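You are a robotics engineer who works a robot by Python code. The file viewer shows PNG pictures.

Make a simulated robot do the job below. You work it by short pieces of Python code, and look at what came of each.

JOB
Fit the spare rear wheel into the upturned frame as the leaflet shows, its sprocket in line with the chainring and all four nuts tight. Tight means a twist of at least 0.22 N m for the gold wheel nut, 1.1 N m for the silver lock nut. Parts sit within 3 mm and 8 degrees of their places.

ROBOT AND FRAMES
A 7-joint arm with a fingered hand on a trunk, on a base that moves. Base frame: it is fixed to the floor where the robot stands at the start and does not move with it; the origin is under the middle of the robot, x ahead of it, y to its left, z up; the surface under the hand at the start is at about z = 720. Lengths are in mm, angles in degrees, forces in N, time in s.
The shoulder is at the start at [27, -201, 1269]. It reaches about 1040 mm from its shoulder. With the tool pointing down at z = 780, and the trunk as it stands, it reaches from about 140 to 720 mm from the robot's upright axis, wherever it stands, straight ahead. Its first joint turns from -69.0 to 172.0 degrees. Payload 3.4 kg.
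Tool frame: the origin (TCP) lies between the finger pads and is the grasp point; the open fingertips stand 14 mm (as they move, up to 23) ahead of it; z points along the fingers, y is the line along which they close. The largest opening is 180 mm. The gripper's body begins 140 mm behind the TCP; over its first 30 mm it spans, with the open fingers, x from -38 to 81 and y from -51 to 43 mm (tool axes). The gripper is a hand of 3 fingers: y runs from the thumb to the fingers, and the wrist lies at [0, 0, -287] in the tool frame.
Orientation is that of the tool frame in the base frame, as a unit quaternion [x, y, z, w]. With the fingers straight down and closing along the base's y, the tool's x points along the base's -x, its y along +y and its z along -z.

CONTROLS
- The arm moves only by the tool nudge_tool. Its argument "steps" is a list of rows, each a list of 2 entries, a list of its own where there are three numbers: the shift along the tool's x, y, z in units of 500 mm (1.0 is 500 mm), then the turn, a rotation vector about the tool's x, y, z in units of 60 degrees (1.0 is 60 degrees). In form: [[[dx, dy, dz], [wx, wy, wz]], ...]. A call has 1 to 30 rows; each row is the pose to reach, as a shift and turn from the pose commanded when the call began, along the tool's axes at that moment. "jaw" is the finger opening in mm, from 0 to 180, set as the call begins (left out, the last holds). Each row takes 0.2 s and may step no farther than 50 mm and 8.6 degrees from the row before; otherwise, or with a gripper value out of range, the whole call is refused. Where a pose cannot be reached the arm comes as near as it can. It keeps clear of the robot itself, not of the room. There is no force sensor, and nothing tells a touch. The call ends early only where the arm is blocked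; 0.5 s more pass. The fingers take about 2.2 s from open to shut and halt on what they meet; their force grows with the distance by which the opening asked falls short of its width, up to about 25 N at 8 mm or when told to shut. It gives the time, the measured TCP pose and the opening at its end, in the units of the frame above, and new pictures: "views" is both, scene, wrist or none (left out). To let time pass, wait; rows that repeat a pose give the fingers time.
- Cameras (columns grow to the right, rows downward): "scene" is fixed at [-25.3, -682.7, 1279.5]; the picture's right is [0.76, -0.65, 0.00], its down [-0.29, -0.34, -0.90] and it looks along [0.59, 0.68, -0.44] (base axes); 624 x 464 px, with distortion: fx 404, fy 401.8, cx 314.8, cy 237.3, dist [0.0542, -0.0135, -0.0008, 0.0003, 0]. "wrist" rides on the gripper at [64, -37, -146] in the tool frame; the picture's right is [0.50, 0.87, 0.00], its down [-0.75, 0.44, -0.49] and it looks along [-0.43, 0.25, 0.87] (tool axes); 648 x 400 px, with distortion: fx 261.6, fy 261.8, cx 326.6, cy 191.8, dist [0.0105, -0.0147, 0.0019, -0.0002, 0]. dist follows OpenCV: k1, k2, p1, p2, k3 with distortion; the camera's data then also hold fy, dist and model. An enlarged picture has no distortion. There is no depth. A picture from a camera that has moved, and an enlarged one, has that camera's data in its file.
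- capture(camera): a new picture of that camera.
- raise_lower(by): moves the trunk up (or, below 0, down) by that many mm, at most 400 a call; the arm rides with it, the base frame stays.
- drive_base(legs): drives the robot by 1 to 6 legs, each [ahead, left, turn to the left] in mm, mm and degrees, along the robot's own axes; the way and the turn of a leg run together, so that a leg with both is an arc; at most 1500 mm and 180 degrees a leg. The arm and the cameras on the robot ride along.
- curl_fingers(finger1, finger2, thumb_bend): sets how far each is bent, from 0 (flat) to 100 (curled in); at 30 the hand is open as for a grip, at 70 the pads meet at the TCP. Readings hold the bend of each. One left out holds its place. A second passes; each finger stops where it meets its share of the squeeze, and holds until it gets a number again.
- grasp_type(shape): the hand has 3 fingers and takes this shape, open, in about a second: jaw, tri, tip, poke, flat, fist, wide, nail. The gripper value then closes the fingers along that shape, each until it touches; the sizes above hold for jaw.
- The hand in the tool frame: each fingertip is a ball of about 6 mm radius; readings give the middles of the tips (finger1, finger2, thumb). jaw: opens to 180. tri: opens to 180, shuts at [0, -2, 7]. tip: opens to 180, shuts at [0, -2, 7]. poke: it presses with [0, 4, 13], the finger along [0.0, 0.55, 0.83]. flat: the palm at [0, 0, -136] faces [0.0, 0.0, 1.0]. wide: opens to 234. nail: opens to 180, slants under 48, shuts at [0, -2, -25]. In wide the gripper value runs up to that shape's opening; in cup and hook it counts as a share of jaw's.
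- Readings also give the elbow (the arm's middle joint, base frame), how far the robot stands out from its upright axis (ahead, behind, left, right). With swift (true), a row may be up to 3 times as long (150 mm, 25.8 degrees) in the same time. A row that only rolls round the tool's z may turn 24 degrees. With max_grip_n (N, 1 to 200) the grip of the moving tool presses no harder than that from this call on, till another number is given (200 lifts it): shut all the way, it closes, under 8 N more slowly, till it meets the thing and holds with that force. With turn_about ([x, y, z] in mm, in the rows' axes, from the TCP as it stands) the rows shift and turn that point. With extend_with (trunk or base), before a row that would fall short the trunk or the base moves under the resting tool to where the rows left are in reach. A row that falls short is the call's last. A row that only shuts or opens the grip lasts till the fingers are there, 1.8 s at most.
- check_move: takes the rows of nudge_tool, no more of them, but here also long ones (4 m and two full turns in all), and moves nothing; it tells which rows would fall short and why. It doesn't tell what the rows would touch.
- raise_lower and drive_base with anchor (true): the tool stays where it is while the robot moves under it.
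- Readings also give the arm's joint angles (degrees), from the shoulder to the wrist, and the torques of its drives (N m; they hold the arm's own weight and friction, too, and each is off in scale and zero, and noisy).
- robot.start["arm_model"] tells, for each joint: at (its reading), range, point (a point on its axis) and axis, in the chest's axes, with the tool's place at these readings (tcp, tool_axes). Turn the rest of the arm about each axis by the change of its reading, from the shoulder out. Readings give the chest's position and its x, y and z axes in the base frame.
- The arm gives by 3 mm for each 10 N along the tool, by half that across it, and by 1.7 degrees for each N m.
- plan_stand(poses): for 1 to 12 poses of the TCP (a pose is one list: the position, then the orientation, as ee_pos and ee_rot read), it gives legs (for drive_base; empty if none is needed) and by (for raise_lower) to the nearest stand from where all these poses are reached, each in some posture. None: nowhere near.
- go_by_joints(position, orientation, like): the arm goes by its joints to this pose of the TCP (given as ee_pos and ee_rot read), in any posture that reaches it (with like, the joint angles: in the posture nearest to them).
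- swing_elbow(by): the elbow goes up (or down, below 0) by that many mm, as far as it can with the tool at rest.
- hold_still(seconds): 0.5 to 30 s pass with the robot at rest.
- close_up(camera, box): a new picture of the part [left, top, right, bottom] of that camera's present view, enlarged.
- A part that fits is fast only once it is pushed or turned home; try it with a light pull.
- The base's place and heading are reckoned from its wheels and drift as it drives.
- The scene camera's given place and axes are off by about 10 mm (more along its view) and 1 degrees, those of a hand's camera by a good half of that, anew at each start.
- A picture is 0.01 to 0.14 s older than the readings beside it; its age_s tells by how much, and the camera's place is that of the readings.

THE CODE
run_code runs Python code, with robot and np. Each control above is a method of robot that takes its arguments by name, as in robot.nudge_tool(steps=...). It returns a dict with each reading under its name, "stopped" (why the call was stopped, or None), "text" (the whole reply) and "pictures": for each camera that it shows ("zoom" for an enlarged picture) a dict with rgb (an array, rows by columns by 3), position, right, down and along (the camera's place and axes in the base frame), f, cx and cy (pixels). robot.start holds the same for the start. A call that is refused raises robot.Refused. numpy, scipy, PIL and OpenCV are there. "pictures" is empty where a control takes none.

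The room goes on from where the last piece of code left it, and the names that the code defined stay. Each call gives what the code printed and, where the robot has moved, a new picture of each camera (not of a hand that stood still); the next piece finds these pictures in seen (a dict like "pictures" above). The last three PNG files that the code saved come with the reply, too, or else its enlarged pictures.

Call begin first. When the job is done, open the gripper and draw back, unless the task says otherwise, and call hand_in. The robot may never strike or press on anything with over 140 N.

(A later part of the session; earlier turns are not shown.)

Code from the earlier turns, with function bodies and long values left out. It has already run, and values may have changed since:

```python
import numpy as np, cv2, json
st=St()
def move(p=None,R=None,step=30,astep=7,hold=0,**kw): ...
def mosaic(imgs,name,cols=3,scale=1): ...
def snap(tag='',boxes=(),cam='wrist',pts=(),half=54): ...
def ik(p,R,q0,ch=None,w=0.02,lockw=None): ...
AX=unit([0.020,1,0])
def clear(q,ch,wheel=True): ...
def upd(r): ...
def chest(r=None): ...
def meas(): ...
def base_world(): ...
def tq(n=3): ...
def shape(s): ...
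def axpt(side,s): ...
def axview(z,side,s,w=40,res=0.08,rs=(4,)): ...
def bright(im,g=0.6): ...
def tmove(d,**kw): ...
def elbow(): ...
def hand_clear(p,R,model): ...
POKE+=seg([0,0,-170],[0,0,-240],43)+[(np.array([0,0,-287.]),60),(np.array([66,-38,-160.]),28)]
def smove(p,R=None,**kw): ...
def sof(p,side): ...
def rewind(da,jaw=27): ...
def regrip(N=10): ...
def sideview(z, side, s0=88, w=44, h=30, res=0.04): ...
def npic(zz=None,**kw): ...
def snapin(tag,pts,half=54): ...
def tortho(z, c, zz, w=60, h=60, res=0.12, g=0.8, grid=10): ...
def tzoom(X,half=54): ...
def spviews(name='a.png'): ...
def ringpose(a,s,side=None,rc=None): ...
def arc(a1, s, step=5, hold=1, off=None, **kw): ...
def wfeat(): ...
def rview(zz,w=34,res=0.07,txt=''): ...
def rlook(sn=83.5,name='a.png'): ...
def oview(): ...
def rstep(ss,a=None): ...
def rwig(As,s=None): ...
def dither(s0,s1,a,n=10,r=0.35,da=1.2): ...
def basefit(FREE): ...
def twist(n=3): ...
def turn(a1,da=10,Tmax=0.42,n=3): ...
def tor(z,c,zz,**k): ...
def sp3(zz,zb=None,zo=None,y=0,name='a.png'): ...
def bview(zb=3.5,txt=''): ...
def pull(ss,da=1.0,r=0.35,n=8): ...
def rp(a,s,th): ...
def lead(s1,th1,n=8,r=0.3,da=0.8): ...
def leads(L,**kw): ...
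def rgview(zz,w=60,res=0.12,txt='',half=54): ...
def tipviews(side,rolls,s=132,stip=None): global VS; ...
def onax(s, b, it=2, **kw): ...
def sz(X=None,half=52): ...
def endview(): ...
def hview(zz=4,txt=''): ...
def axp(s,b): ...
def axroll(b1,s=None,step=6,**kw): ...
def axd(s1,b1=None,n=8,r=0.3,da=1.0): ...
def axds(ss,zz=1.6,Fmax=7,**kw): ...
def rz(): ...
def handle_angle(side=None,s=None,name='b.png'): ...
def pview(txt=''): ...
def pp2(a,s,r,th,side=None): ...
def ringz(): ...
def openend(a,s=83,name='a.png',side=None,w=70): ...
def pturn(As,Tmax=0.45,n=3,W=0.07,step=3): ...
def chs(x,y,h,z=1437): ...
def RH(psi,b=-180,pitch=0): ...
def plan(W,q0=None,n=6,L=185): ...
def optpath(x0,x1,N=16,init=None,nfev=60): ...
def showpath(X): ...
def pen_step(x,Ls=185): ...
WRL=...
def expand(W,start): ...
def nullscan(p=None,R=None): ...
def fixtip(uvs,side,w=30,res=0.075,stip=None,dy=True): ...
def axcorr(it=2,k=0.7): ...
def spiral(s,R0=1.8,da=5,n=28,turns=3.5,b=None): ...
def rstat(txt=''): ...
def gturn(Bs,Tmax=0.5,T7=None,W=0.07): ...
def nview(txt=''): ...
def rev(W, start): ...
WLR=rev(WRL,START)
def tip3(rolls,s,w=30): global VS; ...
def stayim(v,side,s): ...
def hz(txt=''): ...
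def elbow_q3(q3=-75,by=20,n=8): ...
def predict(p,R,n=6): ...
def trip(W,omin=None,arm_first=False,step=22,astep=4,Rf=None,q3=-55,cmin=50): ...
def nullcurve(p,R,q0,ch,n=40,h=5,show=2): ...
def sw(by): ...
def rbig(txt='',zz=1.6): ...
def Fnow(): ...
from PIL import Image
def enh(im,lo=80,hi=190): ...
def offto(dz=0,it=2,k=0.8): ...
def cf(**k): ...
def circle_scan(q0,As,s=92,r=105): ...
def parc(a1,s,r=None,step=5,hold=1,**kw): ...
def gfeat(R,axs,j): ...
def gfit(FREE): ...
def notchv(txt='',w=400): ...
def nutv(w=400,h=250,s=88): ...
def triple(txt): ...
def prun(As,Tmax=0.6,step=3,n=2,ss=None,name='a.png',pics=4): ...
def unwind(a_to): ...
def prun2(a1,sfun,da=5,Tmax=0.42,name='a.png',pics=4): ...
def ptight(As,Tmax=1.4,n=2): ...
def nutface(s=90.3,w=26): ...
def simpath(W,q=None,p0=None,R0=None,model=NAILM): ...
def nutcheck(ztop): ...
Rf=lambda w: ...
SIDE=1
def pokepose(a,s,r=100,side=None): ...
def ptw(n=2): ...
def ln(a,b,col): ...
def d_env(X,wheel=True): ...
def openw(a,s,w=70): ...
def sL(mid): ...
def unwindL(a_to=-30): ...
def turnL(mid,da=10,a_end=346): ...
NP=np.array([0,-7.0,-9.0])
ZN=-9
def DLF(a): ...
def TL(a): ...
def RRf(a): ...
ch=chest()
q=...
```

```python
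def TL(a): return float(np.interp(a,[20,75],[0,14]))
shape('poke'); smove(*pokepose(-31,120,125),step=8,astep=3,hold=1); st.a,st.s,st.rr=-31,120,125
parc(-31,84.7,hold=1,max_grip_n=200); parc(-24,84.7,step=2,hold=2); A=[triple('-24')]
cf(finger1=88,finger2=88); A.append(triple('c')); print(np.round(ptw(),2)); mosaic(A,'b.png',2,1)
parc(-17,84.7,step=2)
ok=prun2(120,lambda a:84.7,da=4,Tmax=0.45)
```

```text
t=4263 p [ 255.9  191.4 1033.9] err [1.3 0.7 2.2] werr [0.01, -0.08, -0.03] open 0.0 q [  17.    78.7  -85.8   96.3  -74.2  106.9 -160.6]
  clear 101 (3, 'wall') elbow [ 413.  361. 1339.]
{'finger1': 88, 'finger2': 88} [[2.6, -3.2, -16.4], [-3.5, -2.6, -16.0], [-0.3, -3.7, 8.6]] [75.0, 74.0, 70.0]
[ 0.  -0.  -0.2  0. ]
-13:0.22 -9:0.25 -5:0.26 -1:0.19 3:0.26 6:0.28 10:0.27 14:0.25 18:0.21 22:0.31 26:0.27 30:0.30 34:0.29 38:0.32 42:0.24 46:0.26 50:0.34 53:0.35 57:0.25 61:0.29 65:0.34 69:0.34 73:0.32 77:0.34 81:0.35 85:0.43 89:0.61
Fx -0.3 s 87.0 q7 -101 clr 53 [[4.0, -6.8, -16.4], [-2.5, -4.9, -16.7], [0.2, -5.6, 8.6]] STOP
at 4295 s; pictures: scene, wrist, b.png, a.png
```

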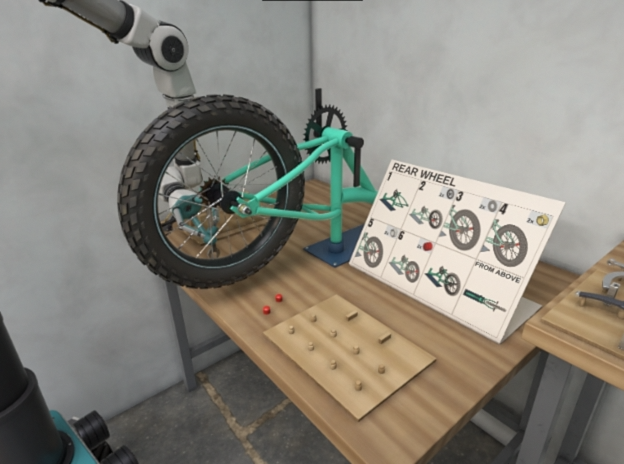

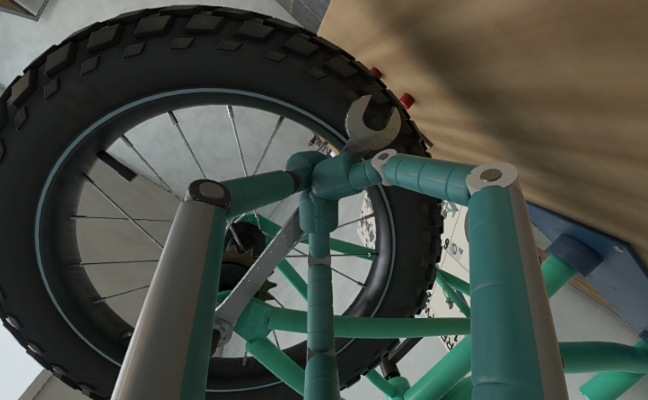

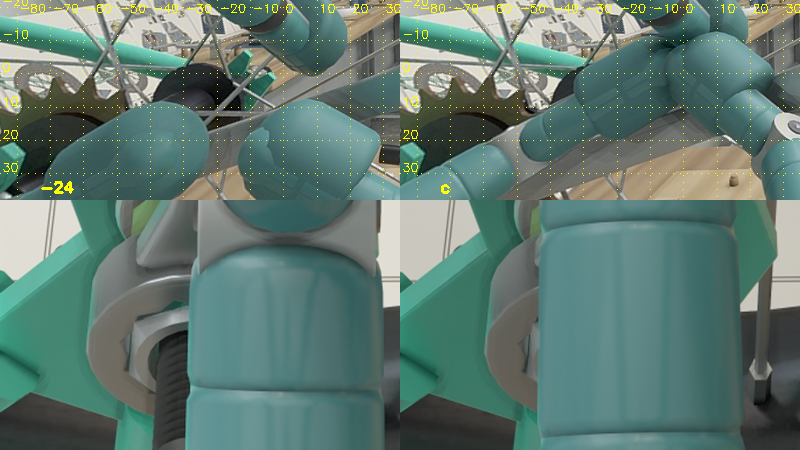

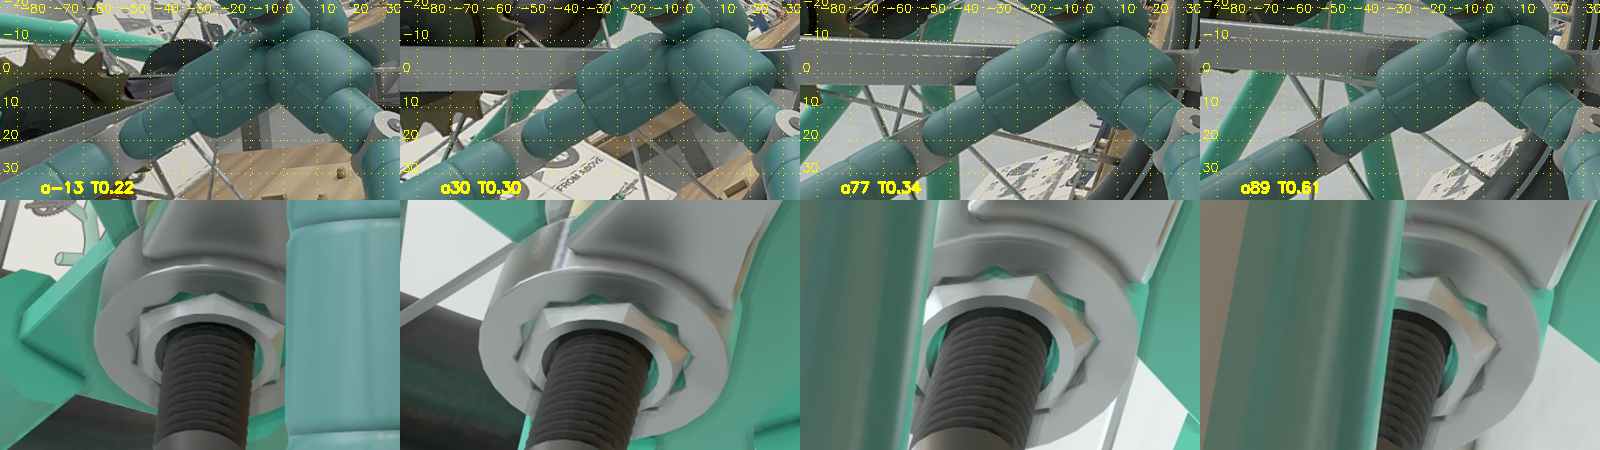

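```python
s0=sz(axpt(-1,60),30)
ptight([92,95,98,101,104,107,110,112,114,116],Tmax=1.55)
mosaic([s0,sz(axpt(-1,60),30)],'b.png',2,1)
```

```text
a 92.0 T 0.75 Fx 0.7 Fy 6.0 M -0.05 s 87.8 th [-0.2 -5.6  9.6] fz [-16.4 -16.7] err [-1.7  2.   3.1]
a 95.0 T 0.94 Fx 0.9 Fy 7.6 M -0.03 s 87.5 th [-0.2 -5.6  9.6] fz [-17.6 -16.7] err [-2.   1.7  1.9]
a 98.0 T 1.06 Fx 0.4 Fy 8.6 M -0.03 s 86.4 th [-0.2 -6.9 10.9] fz [-17.6 -16.7] err [-3.   0.7  1.6]
a 101.0 T 1.14 Fx 0.5 Fy 9.2 M -0.02 s 87.0 th [-0.1 -9.  10.2] fz [-17.6 -16.7] err [-3.2  1.2  2. ]
a 104.0 T 1.16 Fx 2.8 Fy 9.4 M -0.01 s 87.6 th [ 0.4 -9.6 10.2] fz [-17.6 -16.7] err [-3.   1.8  0.4]
a 107.0 T 1.33 Fx 2.0 Fy 10.8 M -0.03 s 87.6 th [  0.1 -10.6  10.3] fz [-17.6 -16.7] err [-3.6  1.8  1.4]
a 110.0 T 1.38 Fx 0.9 Fy 11.2 M -0.01 s 87.5 th [  1.  -11.3  11.2] fz [-17.6 -16.7] err [-5.3  1.7 -0.2]
a 112.0 T 1.49 Fx 2.1 Fy 12.1 M -0.06 s 88.5 th [  1.  -11.3  11.2] fz [-17.6 -16.7] err [-5.   2.7 -0.4]
a 114.0 T 1.59 Fx 0.1 Fy 13.0 M -0.03 s 87.4 th [  1.  -11.3  11.2] fz [-17.6 -16.2] err [-4.5  1.6  1.4]
at 4309 s; pictures: scene, wrist, a.png, b.png
```

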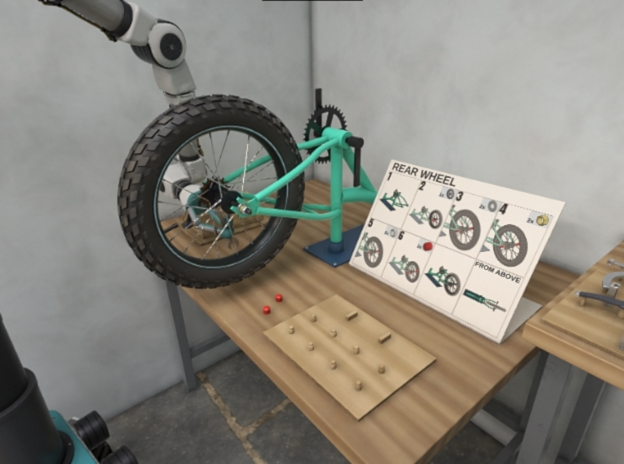

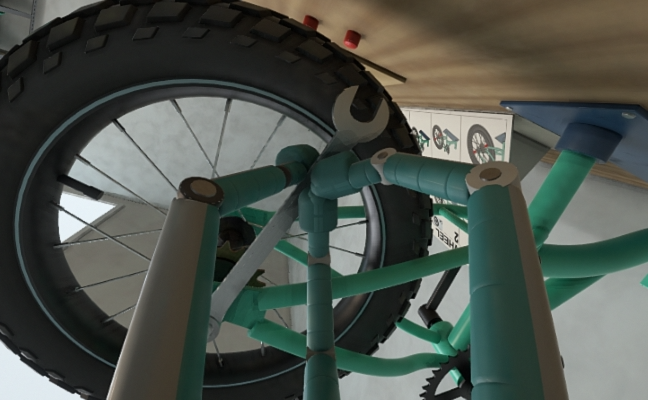

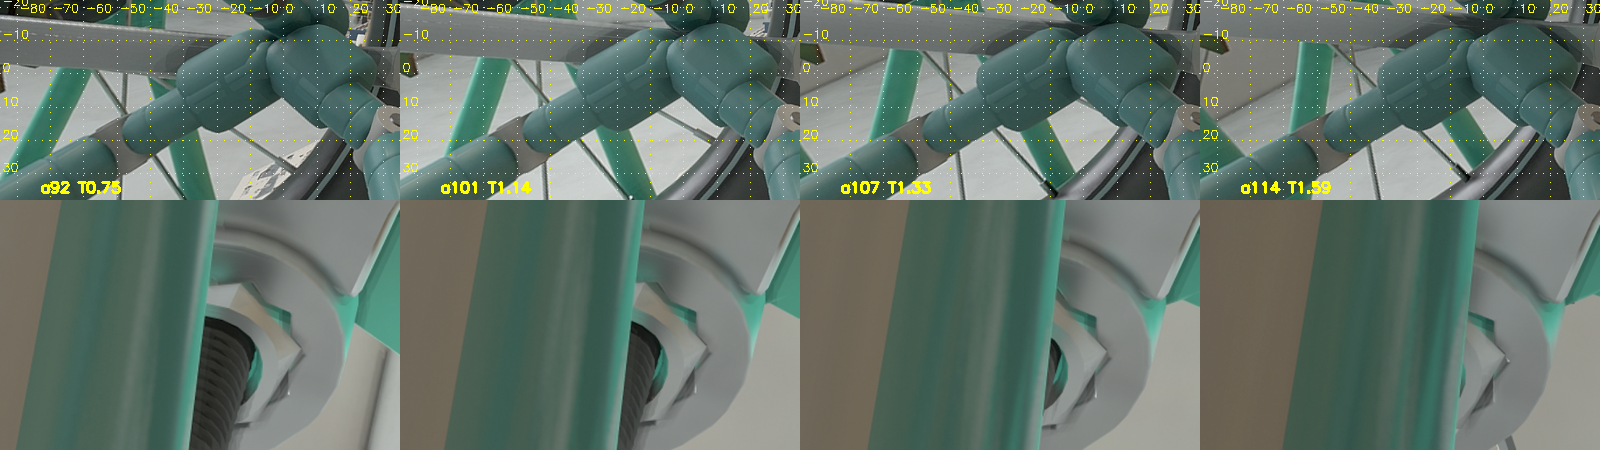

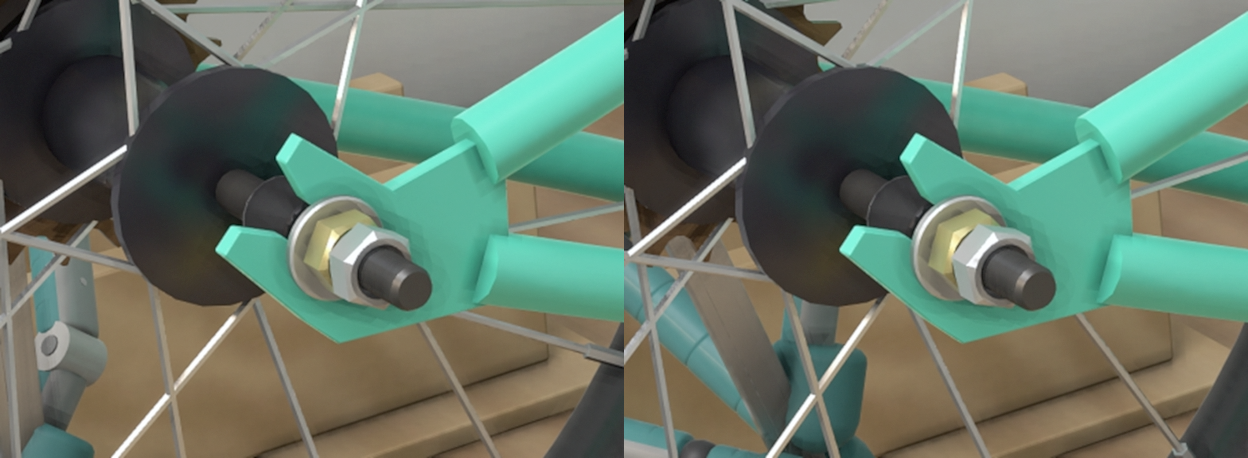

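```python
import inspect
upd(robot.hold_still(seconds=3)); print(ptw(3), st.r['fingertips'])
t=ptight([116,118],Tmax=1.7,n=3)
upd(robot.hold_still(seconds=3)); print(ptw(3), st.r['fingertips'])
```

```text
(np.float64(1.4665190919385123), np.float64(-0.14926717464288558), np.float64(11.959925255630546), np.float64(-0.056049345230511)) [[3.8, -6.7, -17.6], [-3.2, -4.4, -17.4], [1.0, -11.3, 11.2]]
a 116.0 T 1.59 Fx 1.3 Fy 13.0 M -0.05 s 86.5 th [ -0.3 -13.   10.5] fz [-17.6 -17.5] err [-5.   0.7  0.5]
a 118.0 T 1.72 Fx 0.9 Fy 14.0 M -0.03 s 88.4 th [ -0.6 -13.9  10.9] fz [-17.6 -17.5] err [-3.2  2.5  0.7]
(np.float64(1.5609627800384454), np.float64(0.9833715034560371), np.float64(12.750606315467662), np.float64(-0.037539315266027995)) [[3.8, -6.7, -17.6], [-3.1, -6.1, -17.5], [-0.6, -13.9, 10.9]]
at 4321 s; pictures: scene, wrist, a.png
```

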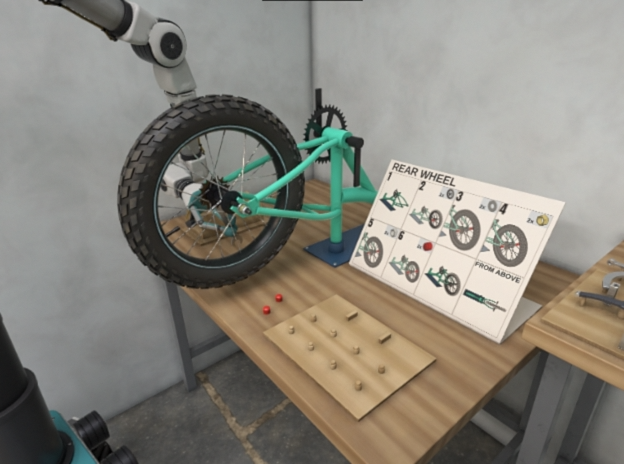

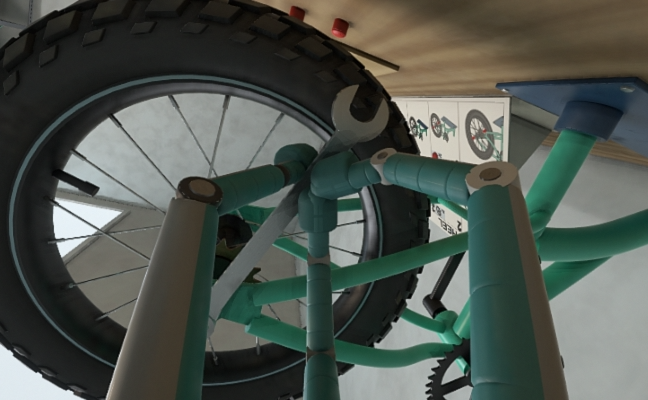

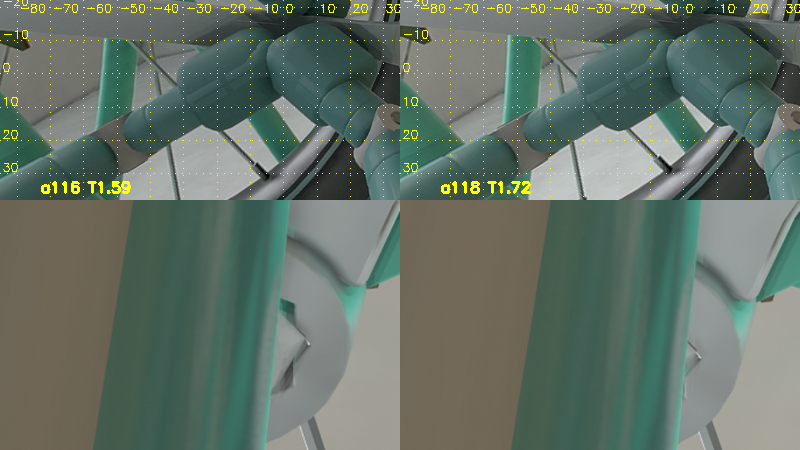

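```python
for a in (112,106,100,94,88,84):
    parc(a,st.s,step=2,hold=1); print(a,np.round(ptw(2),2),st.r['fingertips'],(st.p-st.cp).round(1))
```

```text
112 [ 0.9 -0.2  7.2  0. ] [[3.8, -6.7, -17.6], [-2.5, -5.6, -16.9], [-0.1, -10.0, 10.6]] [-2.1  2.3  0.2]
106 [ 0.4  0.4  3.5 -0. ] [[-29.1, -19.8, -36.5], [14.1, -11.6, -22.0], [0.7, -4.3, 8.1]] [-1.2 -0.6  2.2]
100 [0.  0.1 0.1 0. ] [[-29.9, -21.0, -35.8], [19.1, -13.3, -21.8], [0.5, -1.2, 7.6]] [-0.3  0.1  2.4]
94 [-0.  -0.2 -0.1 -0. ] [[-29.9, -21.0, -35.8], [19.1, -13.3, -21.8], [0.2, 0.1, 6.9]] [-0.3  0.3  2.3]
88 [ 0.  -0.2  0.1 -0. ] [[-29.9, -21.0, -35.8], [19.1, -13.3, -21.8], [0.2, 0.1, 6.9]] [-0.  -1.1  1.8]
84 [-0.  -0.2 -0.1 -0. ] [[-29.9, -21.0, -35.8], [19.1, -13.3, -21.8], [0.2, 0.1, 6.9]] [ 0.7 -1.5  1.5]
at 4330 s; pictures: scene, wrist
```

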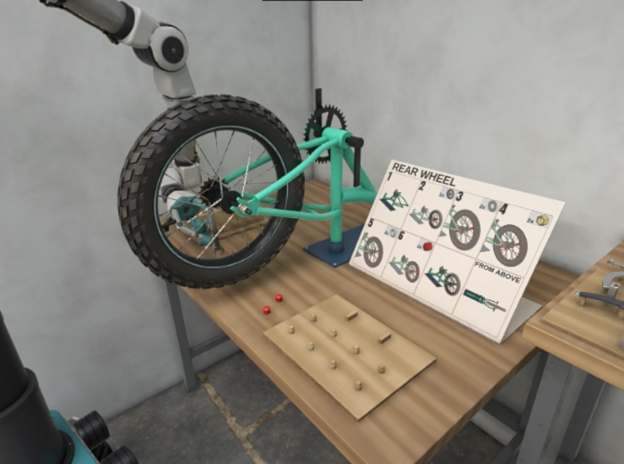

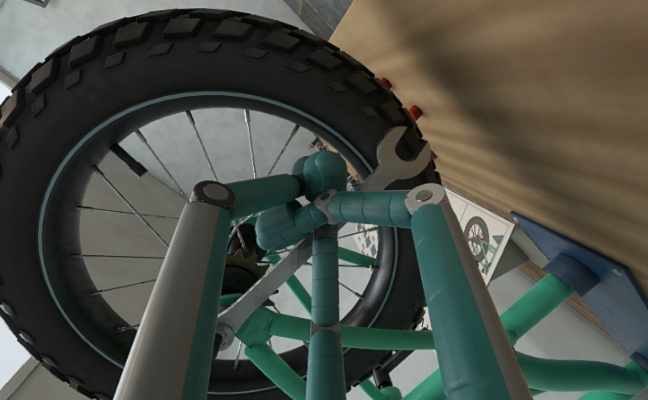

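```python
parc(84,120,step=2,hold=1)
r=shape('jaw'); print(st.r['fingertips'])
print(st.p,st.q)
```

```text
[[78.9, 45.6, 8.5], [-77.9, 46.0, 8.5], [0.2, -92.5, 9.1]]
[346.6 189.2 844.1] [  16.    66.   -92.8   62.1  -77.8   90.4 -104.3]
at 4333 s; pictures: scene, wrist
```

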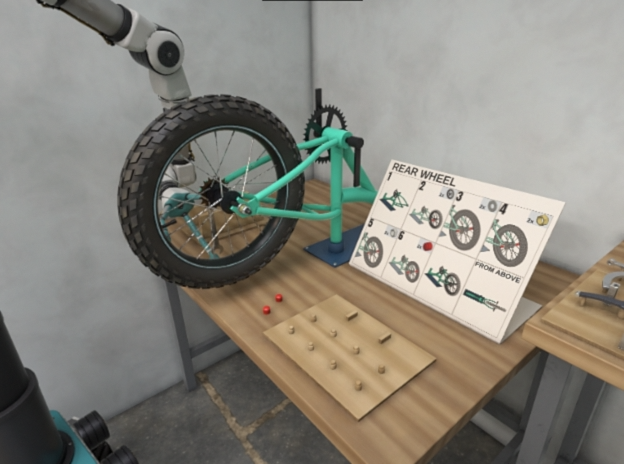

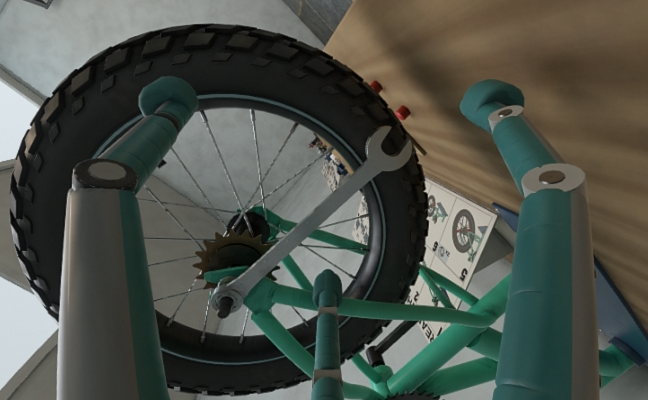

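```python
print(sof(st.p,SIDE))
move(st.cp+AX*SIDE*22,verbose=False,jaw=50,hold=4)
print(sof(st.p,SIDE), st.r['opening'])
RC=np.zeros(3)
st.off=np.array([0.,0,-0.5])
onax(130,-150,astep=6)
handle_angle(s=85)
print(st.q)
```

```text
111.78196793801746
133.91800199768892 73.9
s 128.6 err [-0.  -1.4 -0.2] off [-0.4 -1.4 -2.4] q7 -148
[  20.1   73.8  -91.6   72.2  -79.7  108.6 -147.7]
at 4339 s; pictures: scene, wrist, b.png
```

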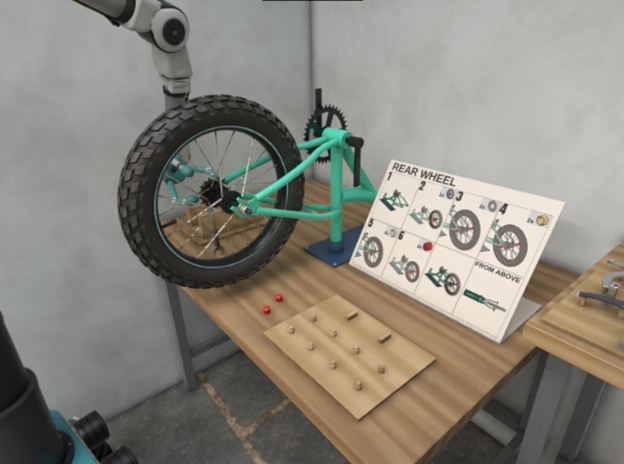

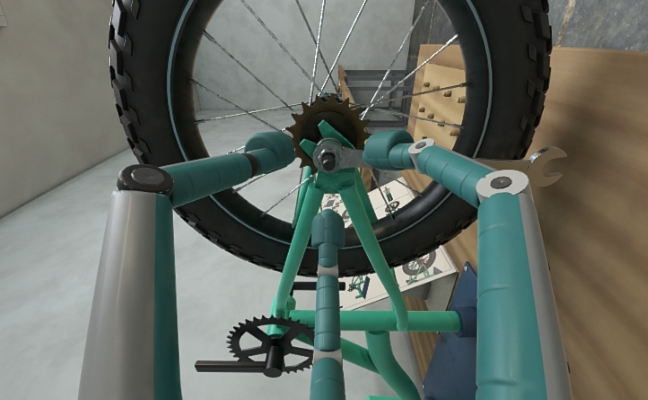

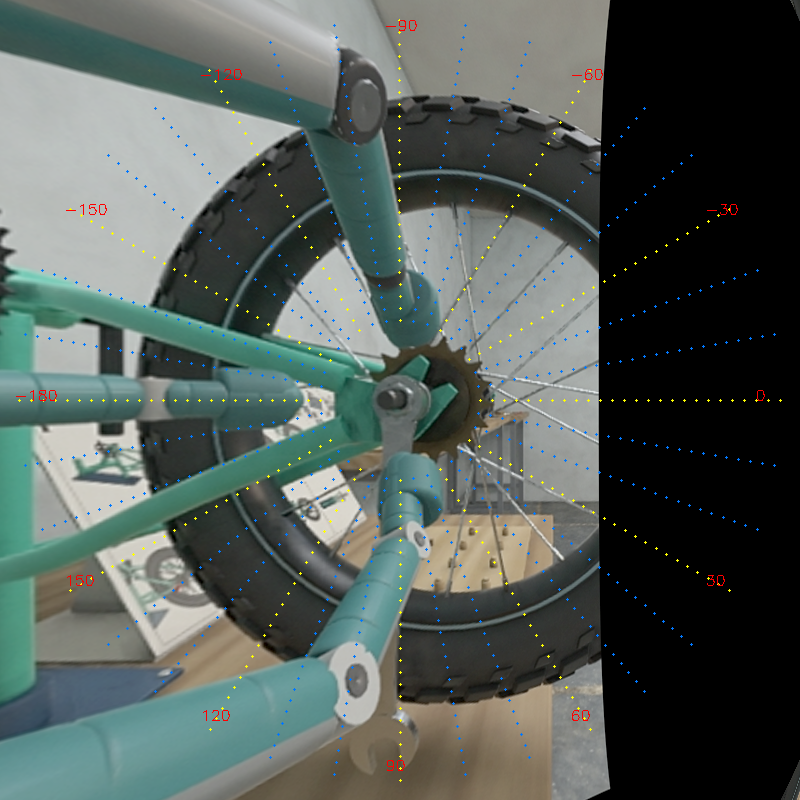

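```python
axroll(-162.5,116,step=6); offto(0)
v=snap('r',pts=[axpt(SIDE,90)],half=44); z=v['zc'][0]
A=[cv2.resize(sideview(z,SIDE,88,44,44,0.07),(628,628)),cv2.resize(bright(axview(z,SIDE,88,w=44,res=0.07,rs=(4,11)),0.7),(628,628))]
mosaic(A,'a.png',2,1); print(st.q,st.r['opening'],st.r['fingertips'])
```

```text
err [0.1 0.9 0. ] off [ 0.2  0.1 -1.7]
[  18.6   74.4  -91.4   73.2  -79.7  107.3 -160.3] 50.7 [[26.4, 14.9, 7.1], [-27.0, 15.7, 7.0], [0.0, -31.9, 7.1]]
at 4341 s; pictures: scene, wrist, a.png
```

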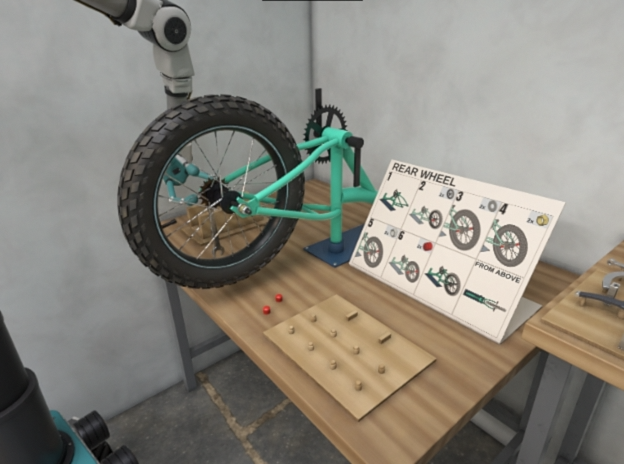

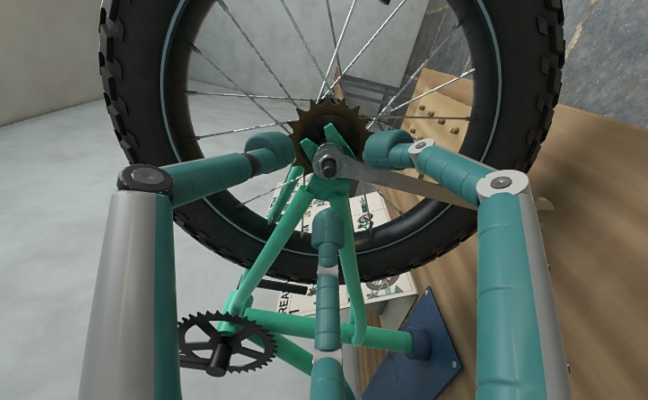

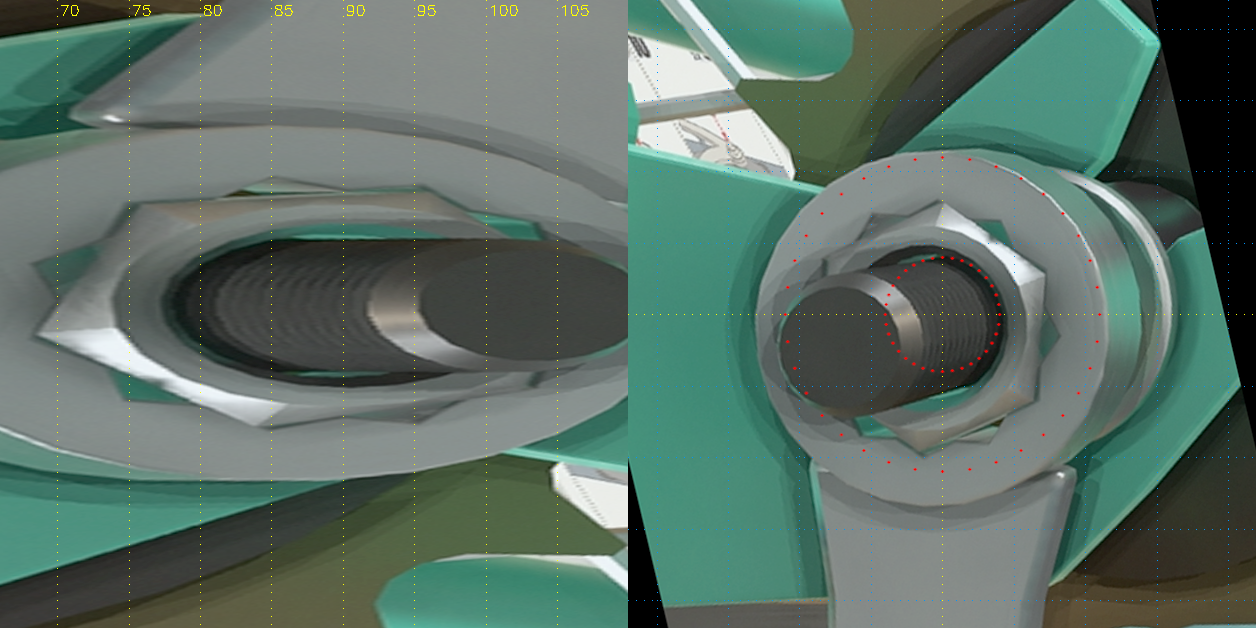

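```python
axroll(-162.5,98,step=6); axroll(-162.5,92); offto(0)
TB=tq(3)
A=[rbig('open')]; print(sof(meas()[0],SIDE))
tmove([0,0,0],jaw=30,max_grip_n=10,hold=3,verbose=False); A.append(rbig('30')); print(st.r['opening'],st.r['fingertips'])
mosaic(A,'a.png',2,1)
```

```text
err [-0.2  0.2  0.3] off [ 0.2  0.1 -1.7]
92.14225018193473
28.5 [[19.2, 11.2, 7.5], [-19.0, 11.5, 7.8], [-0.3, -21.3, 8.1]]
at 4346 s; pictures: scene, wrist, a.png
```

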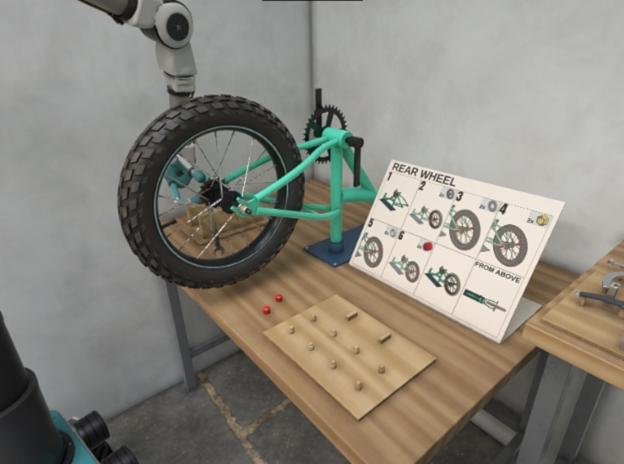

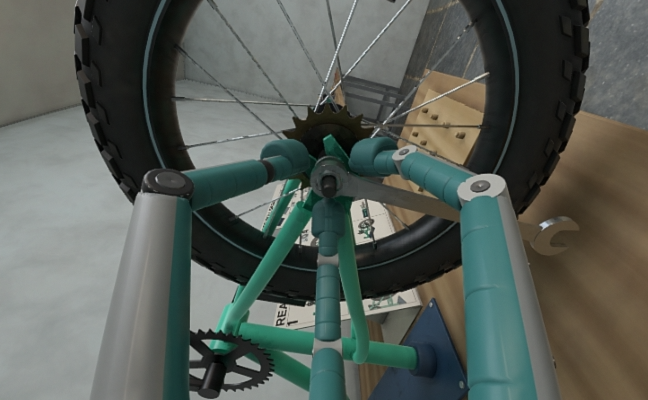

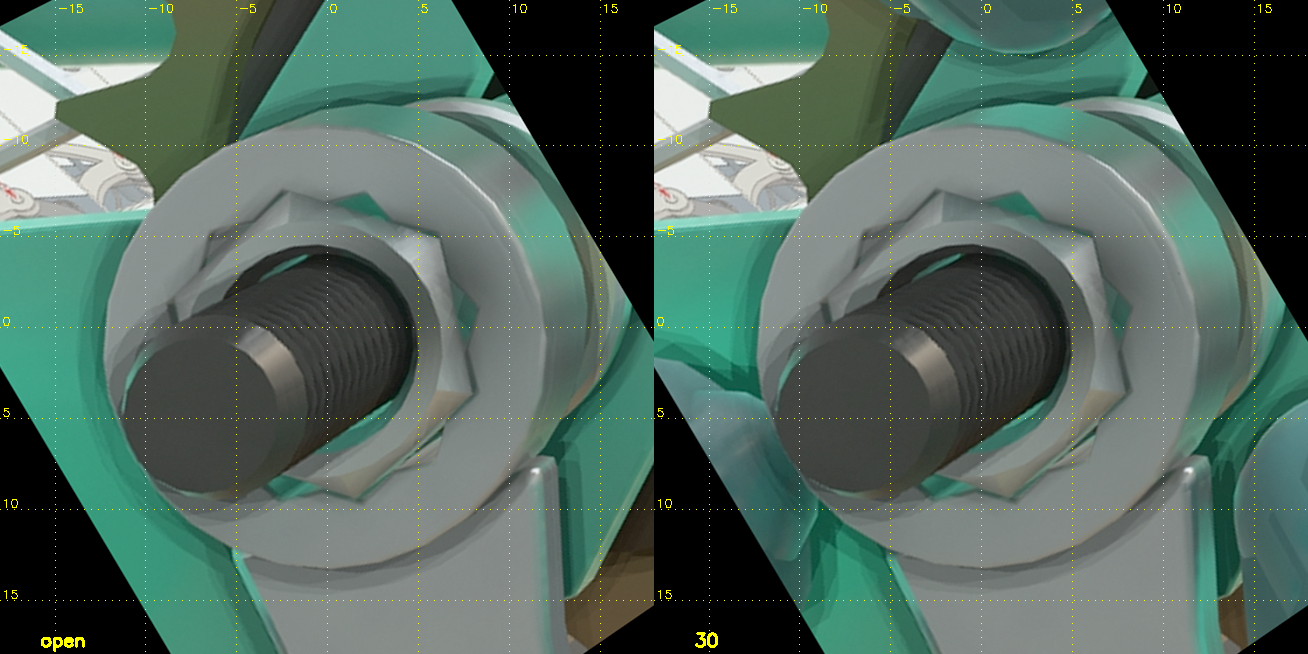

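```python
tmove([0,0,0],jaw=0,max_grip_n=10,hold=6,verbose=False); A=[rbig('shut')]; print(st.r['opening'],st.r['fingertips'])
A.append(cv2.resize(hview(),(654,654))); print((tq(3)-TB).round(2))
mosaic(A,'a.png',2,1)
```

```text
19.8 [[14.3, 7.7, 7.2], [-13.5, 8.4, 7.0], [0.5, -15.6, 6.5]]
[ 0.6 -0.5  0.3 -0.4 -0.1 -0.2 -0. ]
at 4349 s; pictures: scene, wrist, a.png
```

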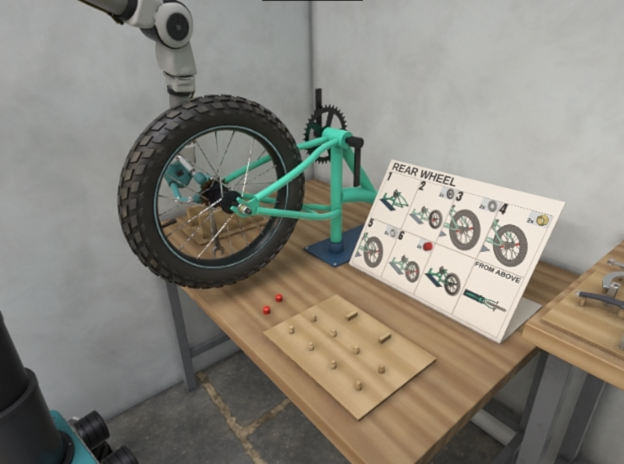

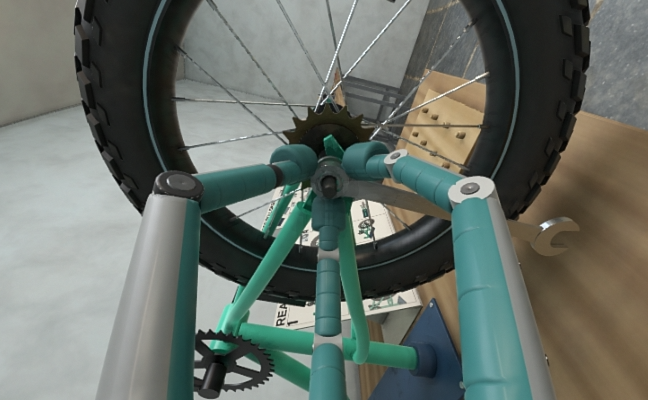

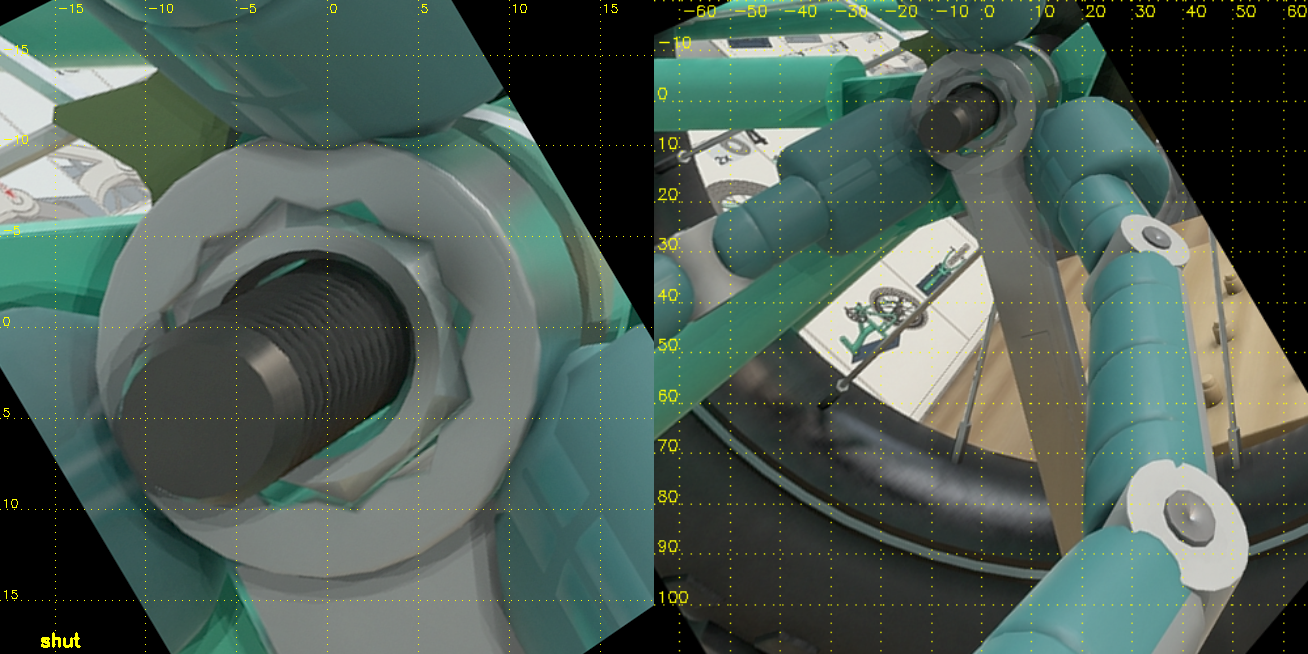

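```python
axds([94,96.5,99,101.5])
```

```text
93.0 F -0.3 [-1.1  0.2  0.1] [[14.3, 7.7, 7.2], [-13.1, 7.6, 7.2], [0.5, -15.6, 6.5]] 19.5 [-0.6 -1.1  2.2]
97.2 F -0.3 [-0.6 -0.1  0.1] [[14.3, 7.7, 7.2], [-13.1, 7.6, 7.2], [0.5, -15.6, 6.5]] 19.2 [-0.6  0.6  2.2]
98.1 F -0.1 [-0.  -0.2  0.1] [[13.2, 8.5, 6.2], [-14.0, 8.1, 7.5], [0.5, -15.6, 6.5]] 19.5 [-0.3 -1.   3. ]
100.6 F -1.0 [0.1 0.3 0. ] [[12.9, 7.7, 7.0], [-14.0, 8.1, 7.5], [0.5, -15.6, 6.5]] 19.4 [ 1.5 -1.   1.3]
at 4358 s; pictures: scene, wrist, a.png
```

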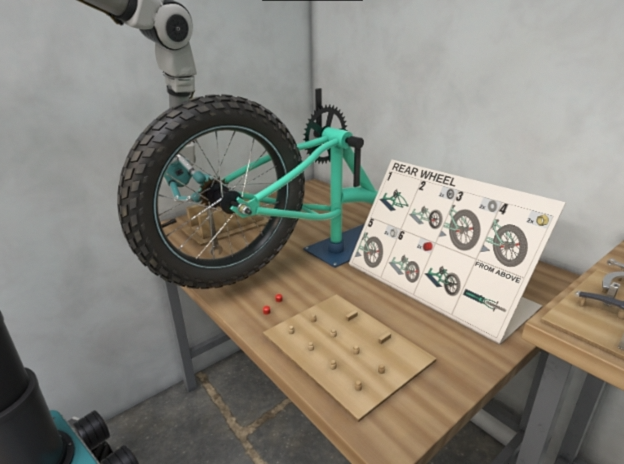

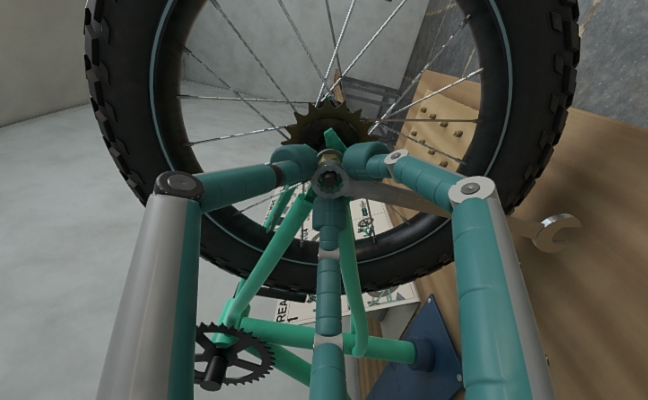

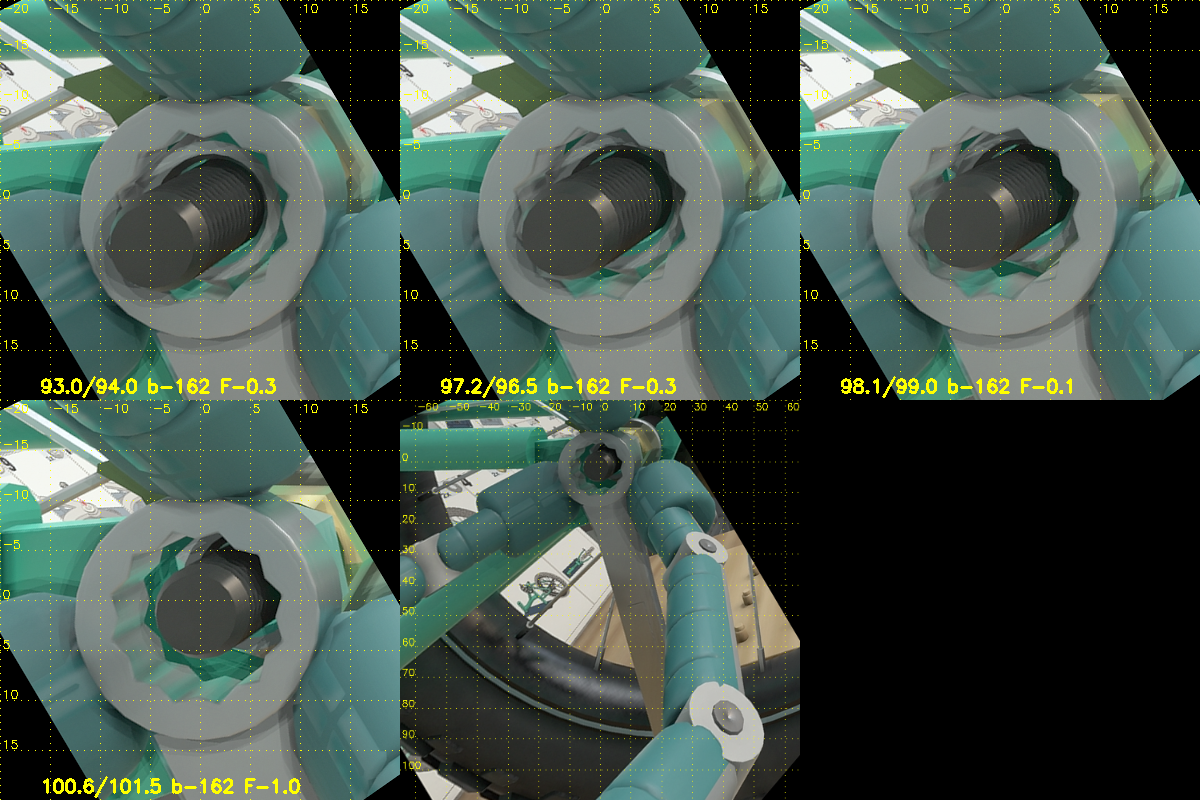

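```python
axroll(st.b,106); A=[rbig('106')]; axroll(st.b,112); axroll(st.b,124); axroll(st.b,145); A.append(rbig('145')); print(st.r['opening'])
v=snap('r',pts=[axpt(SIDE,85)],half=36); z=v['zc'][0]
A.append(cv2.resize(bright(z['rgb'],0.7),(654,654)))
mosaic(A,'a.png',3,1)
print(WLR); print(WRL)
```

```text
19.4
[(-146, 224, 98, 255, 220, 995, 253, -160), (-160, 207, 90, 205, 240, 1035, 228, -164), (-168, 190, 80, 178, 262, 1090, 202, -168), (-177, 171, 68, 165, 278, 1175, 187, -172), (-186, 152, 56, 172, 250, 1285, 174, -175), (-195, 128, 40, 180, 140, 1355, 158, -178), (-190, 105, 24, 185, 20, 1370, 137, -180), (-170, 85, 10, 230, -30, 1365, 116, -180), (-144, 70, -1, 300, -60, 1340, 100, -180), (-144, 70, -1, 354, -90, 1280, 90, -180)]
[(-144, 70, -1, 300, -60, 1340, 100, -180), (-170, 85, 10, 230, -30, 1365, 116, -180), (-190, 105, 24, 185, 20, 1370, 137, -180), (-195, 128, 40, 180, 140, 1355, 158, -178), (-186, 152, 56, 172, 250, 1285, 174, -175), (-177, 171, 68, 165, 278, 1175, 187, -172), (-168, 190, 80, 178, 262, 1090, 202, -168), (-160, 207, 90, 205, 240, 1035, 228, -164), (-150, 220, 98, 255, 220, 995, 253, -160), (-142, 222, 98, 345, 220, 985, 267, -156)]
at 4361 s; pictures: scene, wrist, a.png
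```

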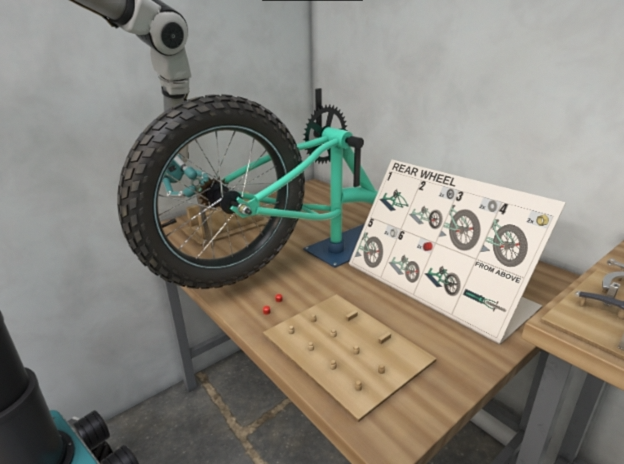

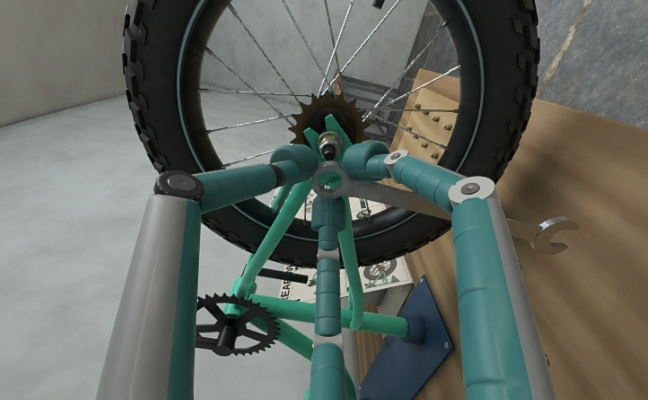

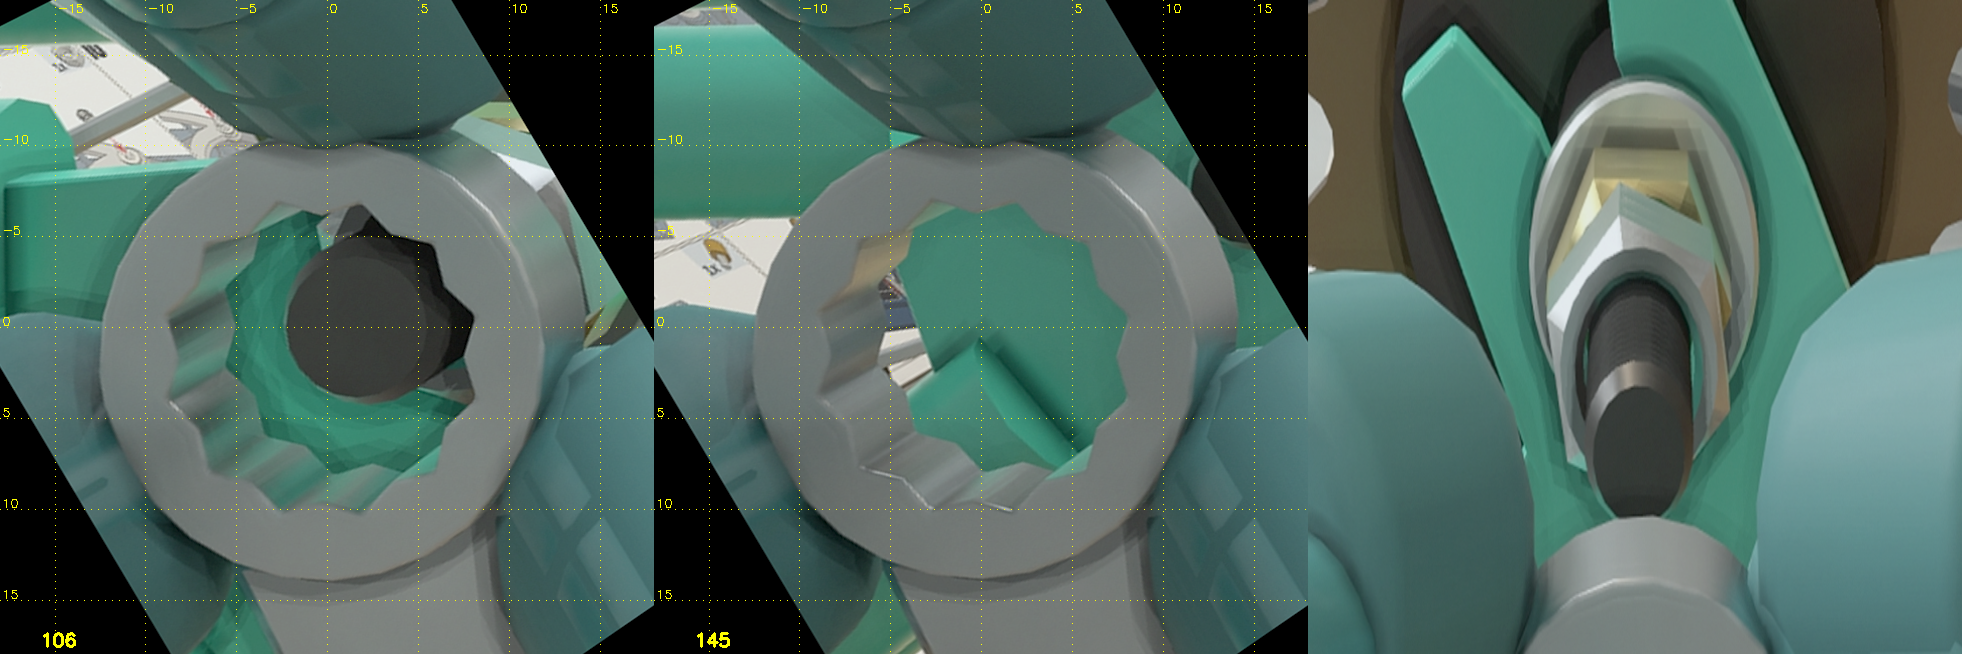

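```python
print(np.round(base_world()), st.q, elbow(), chest()[0] if isinstance(chest(),tuple) else chest())
trip(WLR[:3],arm_first=True,omin=17,step=18,astep=3)
```

```text
[-146.  220.   99.] [  20.4   72.9  -89.6   70.1  -80.3  111.  -161.3] [ 397.3  376.1 1302.8] [-136.   222.4 1436.7]
arm [-146  220   99] [255 219 997] [  18   77  -91   81  -62  104 -147] clr 85 (3, 'wall') open 19.4
base [-146  225   98] [257 219 995] [  19   76  -90   81  -63  105 -147] clr 83 (3, 'wall') open 19.4
arm [-146  225   98] [ 206  241 1037] [  12   86  -90   88  -40   96 -154] clr 123 (3, 'wall') open 19.4
base [-158  207   90] [ 210  240 1037] [  19   80  -85   81  -46  107 -145] clr 118 (2, 'wheel') open 19.2
arm [-158  207   90] [ 177  263 1094] [  11   94  -88   94  -21   94 -156] clr 109 (4, 'frame') open 19.2
base [-165  189   81] [ 180  263 1092] [  20   84  -79   87  -29  103 -139] clr 88 (2, 'wheel') open 19.2
at 4375 s; pictures: scene, wrist
```

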